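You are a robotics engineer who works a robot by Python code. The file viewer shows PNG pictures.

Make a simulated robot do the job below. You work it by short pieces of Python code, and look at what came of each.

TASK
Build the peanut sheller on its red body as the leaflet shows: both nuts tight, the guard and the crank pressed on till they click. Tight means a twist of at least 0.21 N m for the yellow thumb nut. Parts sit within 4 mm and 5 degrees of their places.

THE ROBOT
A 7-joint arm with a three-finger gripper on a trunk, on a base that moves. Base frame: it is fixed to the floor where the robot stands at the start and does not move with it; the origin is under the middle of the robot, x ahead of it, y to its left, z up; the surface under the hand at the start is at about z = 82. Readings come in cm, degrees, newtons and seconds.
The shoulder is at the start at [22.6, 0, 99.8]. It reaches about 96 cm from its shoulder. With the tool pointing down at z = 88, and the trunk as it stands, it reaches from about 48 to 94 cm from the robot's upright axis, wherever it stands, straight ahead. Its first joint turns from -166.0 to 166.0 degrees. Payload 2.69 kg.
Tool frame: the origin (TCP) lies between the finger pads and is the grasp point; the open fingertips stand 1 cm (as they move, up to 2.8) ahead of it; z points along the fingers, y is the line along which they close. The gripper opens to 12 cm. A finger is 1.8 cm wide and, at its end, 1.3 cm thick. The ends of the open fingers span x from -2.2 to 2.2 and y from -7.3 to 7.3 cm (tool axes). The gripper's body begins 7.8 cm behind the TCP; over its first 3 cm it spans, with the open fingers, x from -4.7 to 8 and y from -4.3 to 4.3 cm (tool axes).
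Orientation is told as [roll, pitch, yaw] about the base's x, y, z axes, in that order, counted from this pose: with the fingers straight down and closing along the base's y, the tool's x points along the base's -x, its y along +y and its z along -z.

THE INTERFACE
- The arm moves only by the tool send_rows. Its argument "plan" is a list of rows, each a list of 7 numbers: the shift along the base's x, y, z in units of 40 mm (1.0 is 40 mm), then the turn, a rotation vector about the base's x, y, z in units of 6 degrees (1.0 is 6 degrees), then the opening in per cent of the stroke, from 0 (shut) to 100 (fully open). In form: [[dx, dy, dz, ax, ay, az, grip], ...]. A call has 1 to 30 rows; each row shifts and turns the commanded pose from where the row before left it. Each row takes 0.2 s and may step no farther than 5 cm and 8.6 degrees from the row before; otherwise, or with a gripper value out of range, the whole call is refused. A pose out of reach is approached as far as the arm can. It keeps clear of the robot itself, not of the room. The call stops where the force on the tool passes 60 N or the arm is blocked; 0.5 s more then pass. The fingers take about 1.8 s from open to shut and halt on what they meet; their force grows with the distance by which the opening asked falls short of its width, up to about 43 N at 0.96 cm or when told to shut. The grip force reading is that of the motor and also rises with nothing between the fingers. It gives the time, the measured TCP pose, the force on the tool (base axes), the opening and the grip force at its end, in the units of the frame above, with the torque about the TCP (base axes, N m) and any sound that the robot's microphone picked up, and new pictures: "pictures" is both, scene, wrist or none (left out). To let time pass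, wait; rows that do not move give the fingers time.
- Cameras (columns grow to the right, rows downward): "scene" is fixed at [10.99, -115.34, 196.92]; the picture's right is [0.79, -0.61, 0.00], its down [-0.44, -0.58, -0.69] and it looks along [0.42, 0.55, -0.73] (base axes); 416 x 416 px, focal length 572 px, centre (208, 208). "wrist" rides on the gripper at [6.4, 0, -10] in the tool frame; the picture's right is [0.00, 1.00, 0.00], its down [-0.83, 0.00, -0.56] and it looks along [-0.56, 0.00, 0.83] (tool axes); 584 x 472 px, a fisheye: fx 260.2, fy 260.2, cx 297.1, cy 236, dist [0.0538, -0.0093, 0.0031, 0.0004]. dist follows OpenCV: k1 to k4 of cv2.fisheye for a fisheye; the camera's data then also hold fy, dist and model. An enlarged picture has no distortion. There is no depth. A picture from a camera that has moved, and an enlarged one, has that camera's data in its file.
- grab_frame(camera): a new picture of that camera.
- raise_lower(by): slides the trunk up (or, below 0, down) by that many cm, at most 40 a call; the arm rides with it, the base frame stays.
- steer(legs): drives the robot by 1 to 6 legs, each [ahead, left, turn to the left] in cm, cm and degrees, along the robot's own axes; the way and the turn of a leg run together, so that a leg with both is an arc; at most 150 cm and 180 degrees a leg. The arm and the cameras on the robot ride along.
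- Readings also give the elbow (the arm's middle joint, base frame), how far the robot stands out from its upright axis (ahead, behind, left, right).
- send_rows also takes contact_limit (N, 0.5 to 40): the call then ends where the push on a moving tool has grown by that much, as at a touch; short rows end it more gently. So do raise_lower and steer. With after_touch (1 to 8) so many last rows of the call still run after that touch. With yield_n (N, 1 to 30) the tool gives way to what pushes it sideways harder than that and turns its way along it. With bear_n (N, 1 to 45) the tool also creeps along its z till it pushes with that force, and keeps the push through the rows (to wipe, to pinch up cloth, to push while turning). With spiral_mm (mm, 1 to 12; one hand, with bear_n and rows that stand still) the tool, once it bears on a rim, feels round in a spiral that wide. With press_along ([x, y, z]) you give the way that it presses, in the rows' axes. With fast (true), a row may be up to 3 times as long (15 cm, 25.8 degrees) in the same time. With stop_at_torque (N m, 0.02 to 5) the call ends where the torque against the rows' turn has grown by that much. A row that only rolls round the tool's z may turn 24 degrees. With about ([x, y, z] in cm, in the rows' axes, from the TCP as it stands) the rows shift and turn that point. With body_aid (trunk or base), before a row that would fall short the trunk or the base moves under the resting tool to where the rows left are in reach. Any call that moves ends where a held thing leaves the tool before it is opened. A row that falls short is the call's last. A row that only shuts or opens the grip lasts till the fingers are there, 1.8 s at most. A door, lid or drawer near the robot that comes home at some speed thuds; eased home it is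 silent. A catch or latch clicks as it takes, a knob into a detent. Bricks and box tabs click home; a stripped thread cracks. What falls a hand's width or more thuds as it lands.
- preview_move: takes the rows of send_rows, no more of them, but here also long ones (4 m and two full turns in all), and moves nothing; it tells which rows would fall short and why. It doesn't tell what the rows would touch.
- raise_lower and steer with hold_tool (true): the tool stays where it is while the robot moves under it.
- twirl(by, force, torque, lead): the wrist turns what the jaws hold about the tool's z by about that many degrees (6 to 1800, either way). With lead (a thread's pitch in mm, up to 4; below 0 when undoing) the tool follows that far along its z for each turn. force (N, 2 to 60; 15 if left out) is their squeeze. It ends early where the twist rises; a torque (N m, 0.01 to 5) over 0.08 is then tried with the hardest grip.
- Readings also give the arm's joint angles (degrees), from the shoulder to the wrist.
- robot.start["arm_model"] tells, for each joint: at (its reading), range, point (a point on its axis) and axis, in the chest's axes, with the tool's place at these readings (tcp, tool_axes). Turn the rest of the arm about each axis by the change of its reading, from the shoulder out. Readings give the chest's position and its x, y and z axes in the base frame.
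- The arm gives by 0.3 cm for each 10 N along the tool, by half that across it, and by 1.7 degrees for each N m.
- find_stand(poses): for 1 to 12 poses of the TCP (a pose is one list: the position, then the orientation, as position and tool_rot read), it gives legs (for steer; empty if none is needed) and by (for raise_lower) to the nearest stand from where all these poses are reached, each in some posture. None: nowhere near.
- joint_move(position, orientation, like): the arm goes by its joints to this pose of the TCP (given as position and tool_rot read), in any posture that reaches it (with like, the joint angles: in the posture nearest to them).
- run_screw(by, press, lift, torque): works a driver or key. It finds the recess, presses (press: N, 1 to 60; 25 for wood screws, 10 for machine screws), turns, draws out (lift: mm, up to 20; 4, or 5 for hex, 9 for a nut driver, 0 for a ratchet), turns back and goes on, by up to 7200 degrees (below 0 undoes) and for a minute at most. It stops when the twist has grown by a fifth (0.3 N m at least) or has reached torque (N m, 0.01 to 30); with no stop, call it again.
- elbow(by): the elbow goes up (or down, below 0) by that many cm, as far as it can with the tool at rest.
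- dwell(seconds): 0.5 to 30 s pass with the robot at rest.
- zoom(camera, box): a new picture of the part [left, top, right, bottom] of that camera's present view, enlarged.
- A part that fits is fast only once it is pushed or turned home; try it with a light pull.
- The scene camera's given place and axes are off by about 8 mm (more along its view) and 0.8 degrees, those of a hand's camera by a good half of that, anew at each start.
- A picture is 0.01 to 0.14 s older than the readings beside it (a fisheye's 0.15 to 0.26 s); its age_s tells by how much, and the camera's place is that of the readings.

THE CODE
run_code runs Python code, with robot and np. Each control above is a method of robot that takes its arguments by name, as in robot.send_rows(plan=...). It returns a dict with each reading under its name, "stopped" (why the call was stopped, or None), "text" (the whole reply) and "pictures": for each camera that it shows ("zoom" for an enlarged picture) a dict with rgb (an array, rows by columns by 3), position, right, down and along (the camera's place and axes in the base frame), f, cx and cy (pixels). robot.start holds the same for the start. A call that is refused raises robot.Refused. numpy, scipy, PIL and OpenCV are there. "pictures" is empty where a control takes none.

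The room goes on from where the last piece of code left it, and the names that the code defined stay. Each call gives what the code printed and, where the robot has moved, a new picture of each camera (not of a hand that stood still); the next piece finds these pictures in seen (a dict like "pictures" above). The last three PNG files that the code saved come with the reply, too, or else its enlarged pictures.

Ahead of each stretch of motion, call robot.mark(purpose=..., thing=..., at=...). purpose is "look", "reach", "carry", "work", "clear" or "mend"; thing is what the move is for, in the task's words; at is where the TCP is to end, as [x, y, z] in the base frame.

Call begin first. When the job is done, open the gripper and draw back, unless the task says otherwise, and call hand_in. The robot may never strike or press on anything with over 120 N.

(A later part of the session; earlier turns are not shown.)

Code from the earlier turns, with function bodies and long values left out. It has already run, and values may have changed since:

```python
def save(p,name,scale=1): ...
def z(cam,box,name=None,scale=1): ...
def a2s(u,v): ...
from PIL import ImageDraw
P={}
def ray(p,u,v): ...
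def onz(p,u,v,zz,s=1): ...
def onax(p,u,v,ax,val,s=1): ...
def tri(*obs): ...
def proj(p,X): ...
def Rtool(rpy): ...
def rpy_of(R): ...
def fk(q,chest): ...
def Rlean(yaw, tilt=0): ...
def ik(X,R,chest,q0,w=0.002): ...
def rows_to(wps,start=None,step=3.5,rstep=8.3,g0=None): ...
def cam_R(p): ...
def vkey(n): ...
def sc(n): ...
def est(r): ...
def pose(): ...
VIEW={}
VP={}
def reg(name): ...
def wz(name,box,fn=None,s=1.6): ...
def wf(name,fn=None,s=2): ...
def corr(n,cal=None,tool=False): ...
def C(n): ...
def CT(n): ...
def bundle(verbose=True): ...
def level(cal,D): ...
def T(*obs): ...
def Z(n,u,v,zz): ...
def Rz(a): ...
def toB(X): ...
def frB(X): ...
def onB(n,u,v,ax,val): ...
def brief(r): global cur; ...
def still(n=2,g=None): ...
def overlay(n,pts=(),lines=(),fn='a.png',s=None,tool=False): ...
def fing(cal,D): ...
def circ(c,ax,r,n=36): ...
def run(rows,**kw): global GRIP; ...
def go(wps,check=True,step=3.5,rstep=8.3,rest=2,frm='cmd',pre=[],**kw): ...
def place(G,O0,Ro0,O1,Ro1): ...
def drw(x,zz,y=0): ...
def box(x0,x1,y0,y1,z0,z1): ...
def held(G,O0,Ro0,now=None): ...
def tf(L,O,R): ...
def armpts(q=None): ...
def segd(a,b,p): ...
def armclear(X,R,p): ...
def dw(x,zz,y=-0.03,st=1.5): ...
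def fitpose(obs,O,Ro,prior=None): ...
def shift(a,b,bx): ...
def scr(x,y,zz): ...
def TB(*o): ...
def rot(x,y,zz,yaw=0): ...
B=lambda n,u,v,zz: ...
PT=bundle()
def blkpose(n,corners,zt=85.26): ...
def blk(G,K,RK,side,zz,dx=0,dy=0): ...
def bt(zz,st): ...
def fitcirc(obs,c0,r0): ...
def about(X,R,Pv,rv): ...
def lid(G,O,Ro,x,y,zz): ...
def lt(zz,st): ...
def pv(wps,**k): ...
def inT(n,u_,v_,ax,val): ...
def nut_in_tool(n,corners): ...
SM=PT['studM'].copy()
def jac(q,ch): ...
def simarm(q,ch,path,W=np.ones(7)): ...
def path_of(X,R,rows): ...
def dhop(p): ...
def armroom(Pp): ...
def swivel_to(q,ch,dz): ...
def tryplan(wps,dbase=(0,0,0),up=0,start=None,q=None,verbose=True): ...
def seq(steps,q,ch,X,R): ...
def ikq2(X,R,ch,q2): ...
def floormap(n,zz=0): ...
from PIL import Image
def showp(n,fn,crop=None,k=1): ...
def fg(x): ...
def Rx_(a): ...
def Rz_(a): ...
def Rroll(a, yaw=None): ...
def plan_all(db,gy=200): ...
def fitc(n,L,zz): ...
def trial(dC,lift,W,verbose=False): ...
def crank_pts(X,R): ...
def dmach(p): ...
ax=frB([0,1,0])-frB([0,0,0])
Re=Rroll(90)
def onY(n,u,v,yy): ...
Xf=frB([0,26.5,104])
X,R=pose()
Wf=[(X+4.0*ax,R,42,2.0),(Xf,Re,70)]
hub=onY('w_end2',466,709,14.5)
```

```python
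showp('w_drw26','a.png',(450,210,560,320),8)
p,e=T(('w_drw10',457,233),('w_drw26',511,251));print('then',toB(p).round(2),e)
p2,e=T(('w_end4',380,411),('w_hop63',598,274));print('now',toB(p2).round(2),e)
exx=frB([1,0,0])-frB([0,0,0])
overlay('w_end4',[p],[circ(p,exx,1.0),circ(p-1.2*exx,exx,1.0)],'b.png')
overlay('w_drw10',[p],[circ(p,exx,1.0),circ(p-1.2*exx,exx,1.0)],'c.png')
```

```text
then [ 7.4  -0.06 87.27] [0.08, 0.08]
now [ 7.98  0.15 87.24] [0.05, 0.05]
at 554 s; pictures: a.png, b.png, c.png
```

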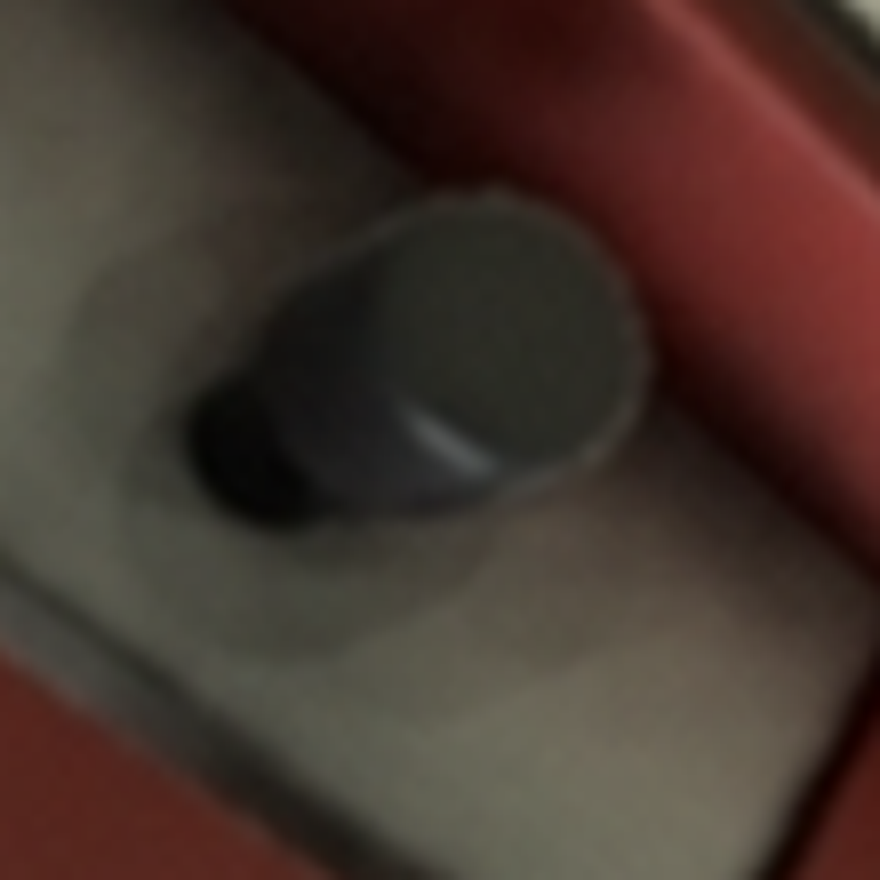

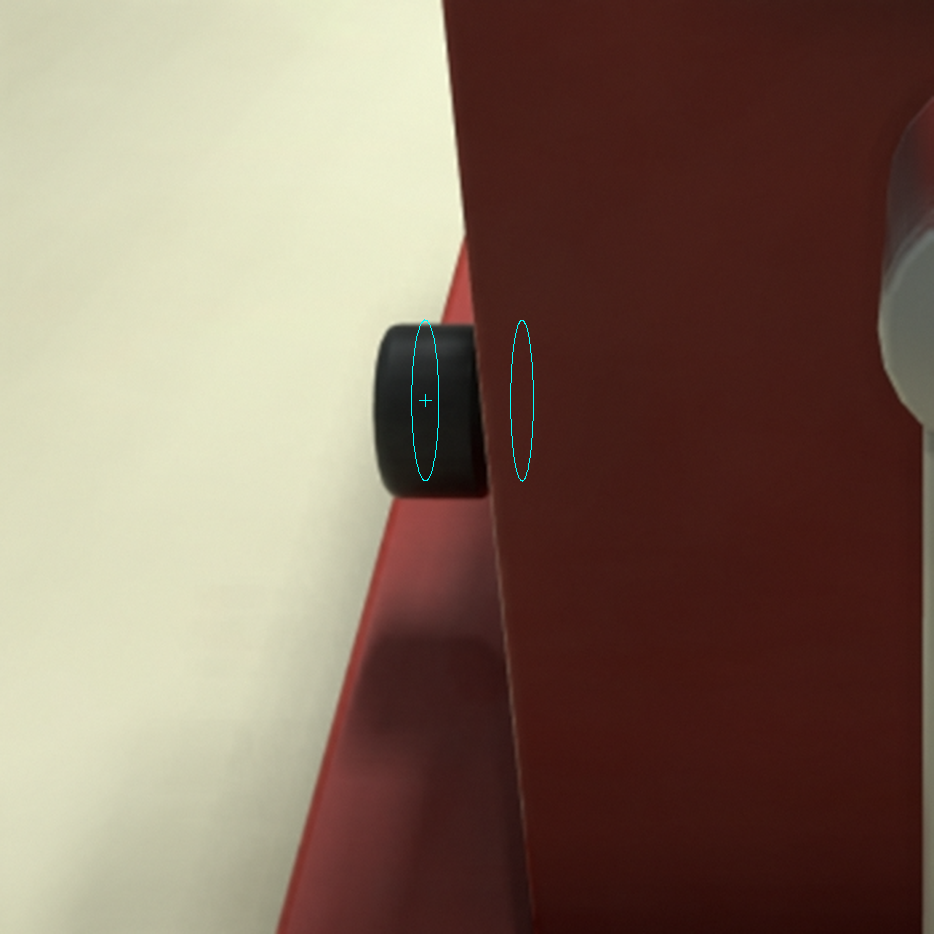

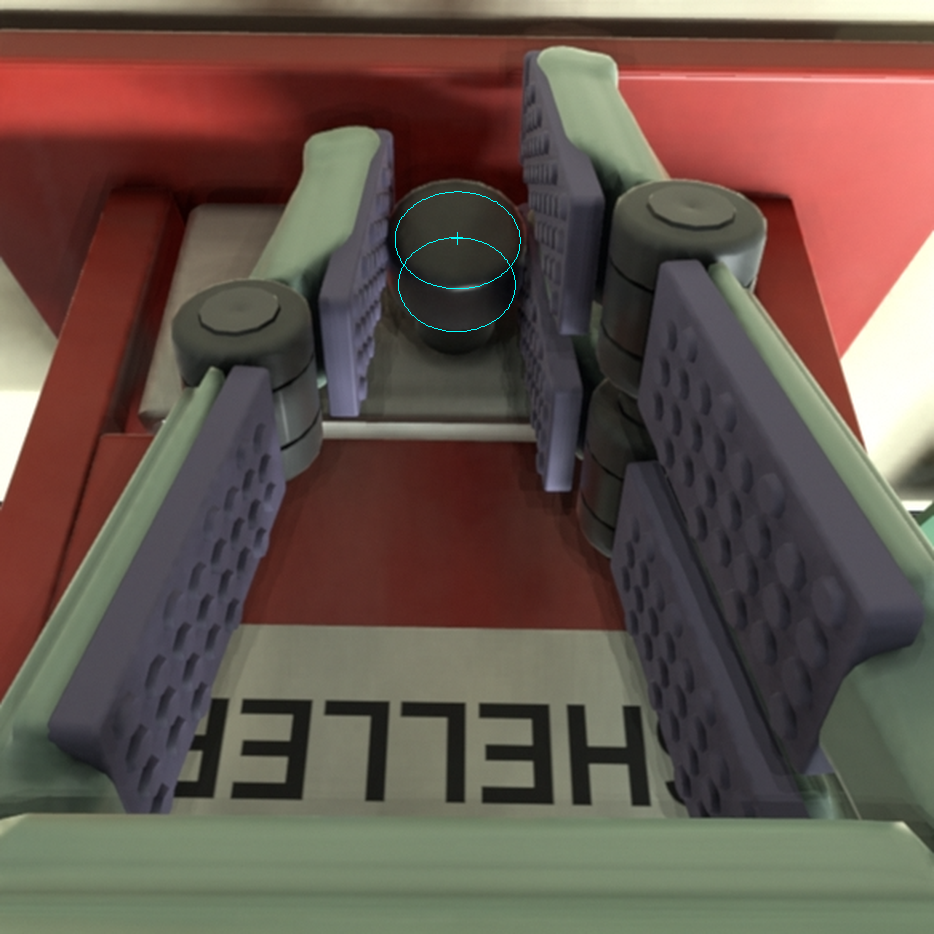

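```python
KF=frB([7.85,0.05,87.25])
items=[]
for n in P:
    if n[0]!='w' or n not in VIEW or VIEW[n] not in VP: continue
    try: t=float(VIEW[n][1:])
    except: continue
    c=C(n)
    if (KF-c['position'])@c['along']<=0: continue
    uv=proj(c,KF)[0];h,w=P[n]['rgb'].shape[:2]
    if 10<uv[0]<w-10 and 10<uv[1]<h-10:
        rad=np.abs(proj(c,KF+np.array([0,0,1.]))[0]-uv).max()+np.abs(proj(c,KF+exx)[0]-uv).max()
        items.append((t,n,uv,max(rad,np.abs(proj(c,KF+ax)[0]-uv).max()*1.5)))
items.sort(key=lambda a:a[0])
print([(t,n,round(float(r_),1),toB(C(n)['position']).round(0).tolist()) for t,n,uv,r_ in items])
```

```text
[(0.0, 'w_body0', 26.3, [-22.0, 12.0, 125.0]), (0.0, 'w0', 7.7, [-22.0, 12.0, 125.0]), (1.0, 'w1', 7.5, [-18.0, -20.0, 125.0]), (1.0, 'w_body1', 23.7, [-18.0, -20.0, 125.0]), (2.0, 'w2', 9.4, [-1.0, -15.0, 122.0]), (2.0, 'w_body2a', 37.2, [-1.0, -15.0, 122.0]), (2.0, 'w_drw2', 33.2, [-1.0, -15.0, 122.0]), (2.0, 'w_leaf2', 9.0, [-1.0, -15.0, 122.0]), (3.0, 'w3', 12.3, [19.0, 6.0, 116.0]), (3.0, 'w_body3a', 39.9, [19.0, 6.0, 116.0]), (4.0, 'w4', 12.3, [19.0, 6.0, 116.0]), (4.0, 'w_body4a', 39.6, [19.0, 6.0, 116.0]), (11.6, 'w5', 13.9, [21.0, 31.0, 100.0]), (12.8, 'w6', 13.9, [21.0, 31.0, 101.0]), (12.8, 'w_body6', 28.9, [21.0, 31.0, 101.0]), (22.4, 'w_drw9', 35.3, [29.0, 0.0, 97.0]), (28.2, 'w_drw10', 60.3, [18.0, -0.0, 96.0]), (33.5, 'w11', 11.5, [11.0, -38.0, 109.0]), (42.6, 'w_scr13', 11.9, [-9.0, -6.0, 121.0]), (42.6, 'w_body13', 23.9, [-9.0, -6.0, 121.0]), (46.7, 'w_scr15', 14.4, [-10.0, -6.0, 113.0]), (62.3, 'w_rot20', 34.1, [-0.0, 6.0, 113.0]), (65.5, 'w_rot21', 39.4, [0.0, 6.0, 109.0]), (70.1, 'w22', 18.9, [12.0, 19.0, 103.0]), (85.0, 'w26', 14.9, [25.0, 6.0, 103.0]), (85.0, 'w_drw26', 14.9, [25.0, 6.0, 103.0]), (99.7, 'w30', 16.8, [-0.0, -27.0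, 108.0]), (99.7, 'w_body30', 64.7, [-0.0, -27.0, 108.0]), (99.7, 'w_b31', 73.2, [-0.0, -27.0, 108.0]), (124.1, 'w_lid39', 16.2, [6.0, -0.0, 122.0]), (141.1, 'w_nut44', 48.2, [4.0, 16.0, 120.0]), (143.0, 'w_nut45', 53.8, [4.0, 16.0, 116.0]), (147.2, 'w_nut46', 58.2, [4.0, 16.0, 114.0]), (334.9, 'w_hop49', 9.5, [9.0, 5.0, 113.0]), (340.1, 'w_up53', 7.8, [9.0, 7.0, 126.0]), (340.1, 'w_hop53', 13.6, [9.0, 7.0, 126.0]), (343.5, 'w_54', 6.9, [2.0, -29.0, 126.0]), (355.5, 'w_hop57', 18.8, [-4.0, -3.0, 119.0]), (430.8, 'w_nut60', 45.7, [-10.0, -10.0, 113.0]), (503.8, 'w_hop63', 23.7, [7.0, -9.0, 125.0]), (506.8, 'w_64', 8.5, [8.0, 22.0, 125.0]), (517.4, 'w_guard67', 20.5, [4.0, -5.0, 125.0]), (523.9, 'w_guard70', 26.5, [4.0, -5.0, 126.0]), (542.5, 'w_crank74', 44.7, [0.0, 33.0, 104.0]), (542.5, 'w_crank74b', 46.5, [0.0, 33.0, 104.0]), (554.0, 'w_end1', 30.2, [0.0, 37.0, 110.0]), (554.0, 'w_end2', 43.1, [0.0, 37.0, 110.0]), (554.0, 'w_end3', 44.0, [0.0, 37.0, 110.0]), (554.0, 'w_end4', 93.7, [0.0, 37.0, 110.0])]
at 554 s; pictures: none, as the robot has not moved
```

```python
sel=['w_drw10','w11','w_body13','w22','w26','w30','w_body30','w_b31','w_lid39','w_hop63','w_crank74b','w_end4']
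sheet=Image.new('RGB',(1280,960))
for i,nm in enumerate(sel):
    t,n,uv,rad=[a for a in items if a[1]==nm][0]
    hw=max(rad*1.7,14);k=320/(2*hw);bx=(uv[0]-hw,uv[1]-hw,uv[0]+hw,uv[1]+hw)
    im=Image.fromarray(P[n]['rgb']).transform((320,320),Image.EXTENT,bx,Image.BICUBIC)
    im=im.point(lambda v:int(255*(v/255)**0.7));dr=ImageDraw.Draw(im)
    for L in (circ(KF-0.1*exx,exx,1.05),):
        dr.line([tuple((p_-np.array(bx[:2]))*k) for p_ in proj(C(n),L)],fill=(0,255,255))
    for key in ('bp++','bp+-'): pass
    dr.line([tuple((p_-np.array(bx[:2]))*k) for p_ in proj(C(n),np.linspace(PT['bp++'],PT['bp+-'],20))],fill=(255,255,0))
    dr.text((4,4),f'{n} t={t}',fill=(255,255,255));sheet.paste(im,((i%4)*320,(i//4)*320))
sheet.save('a.png')
```

```text
at 554 s; pictures: a.png
```

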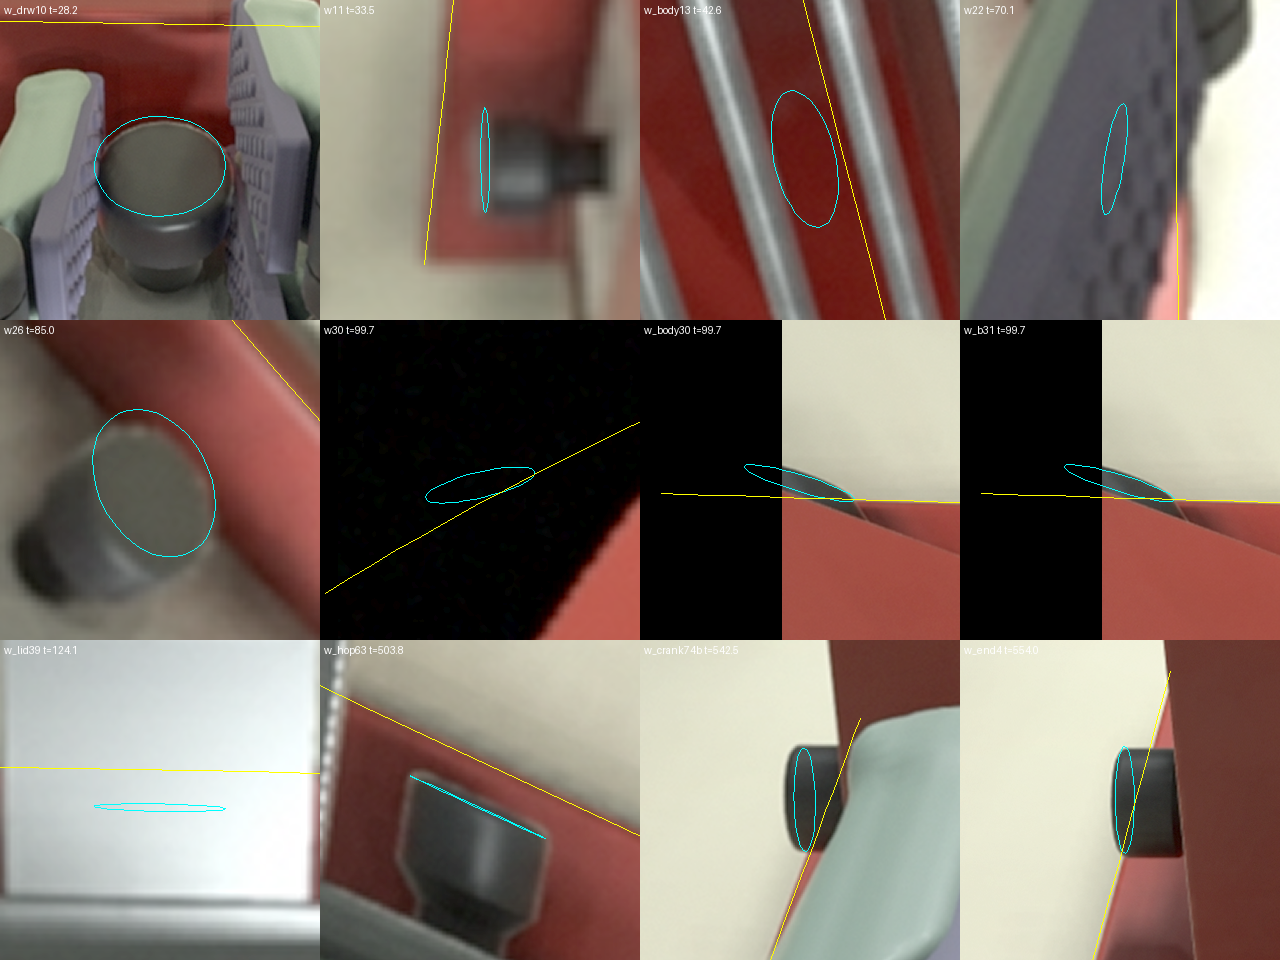

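Request:
hand_in()

```text
Handed in.
```

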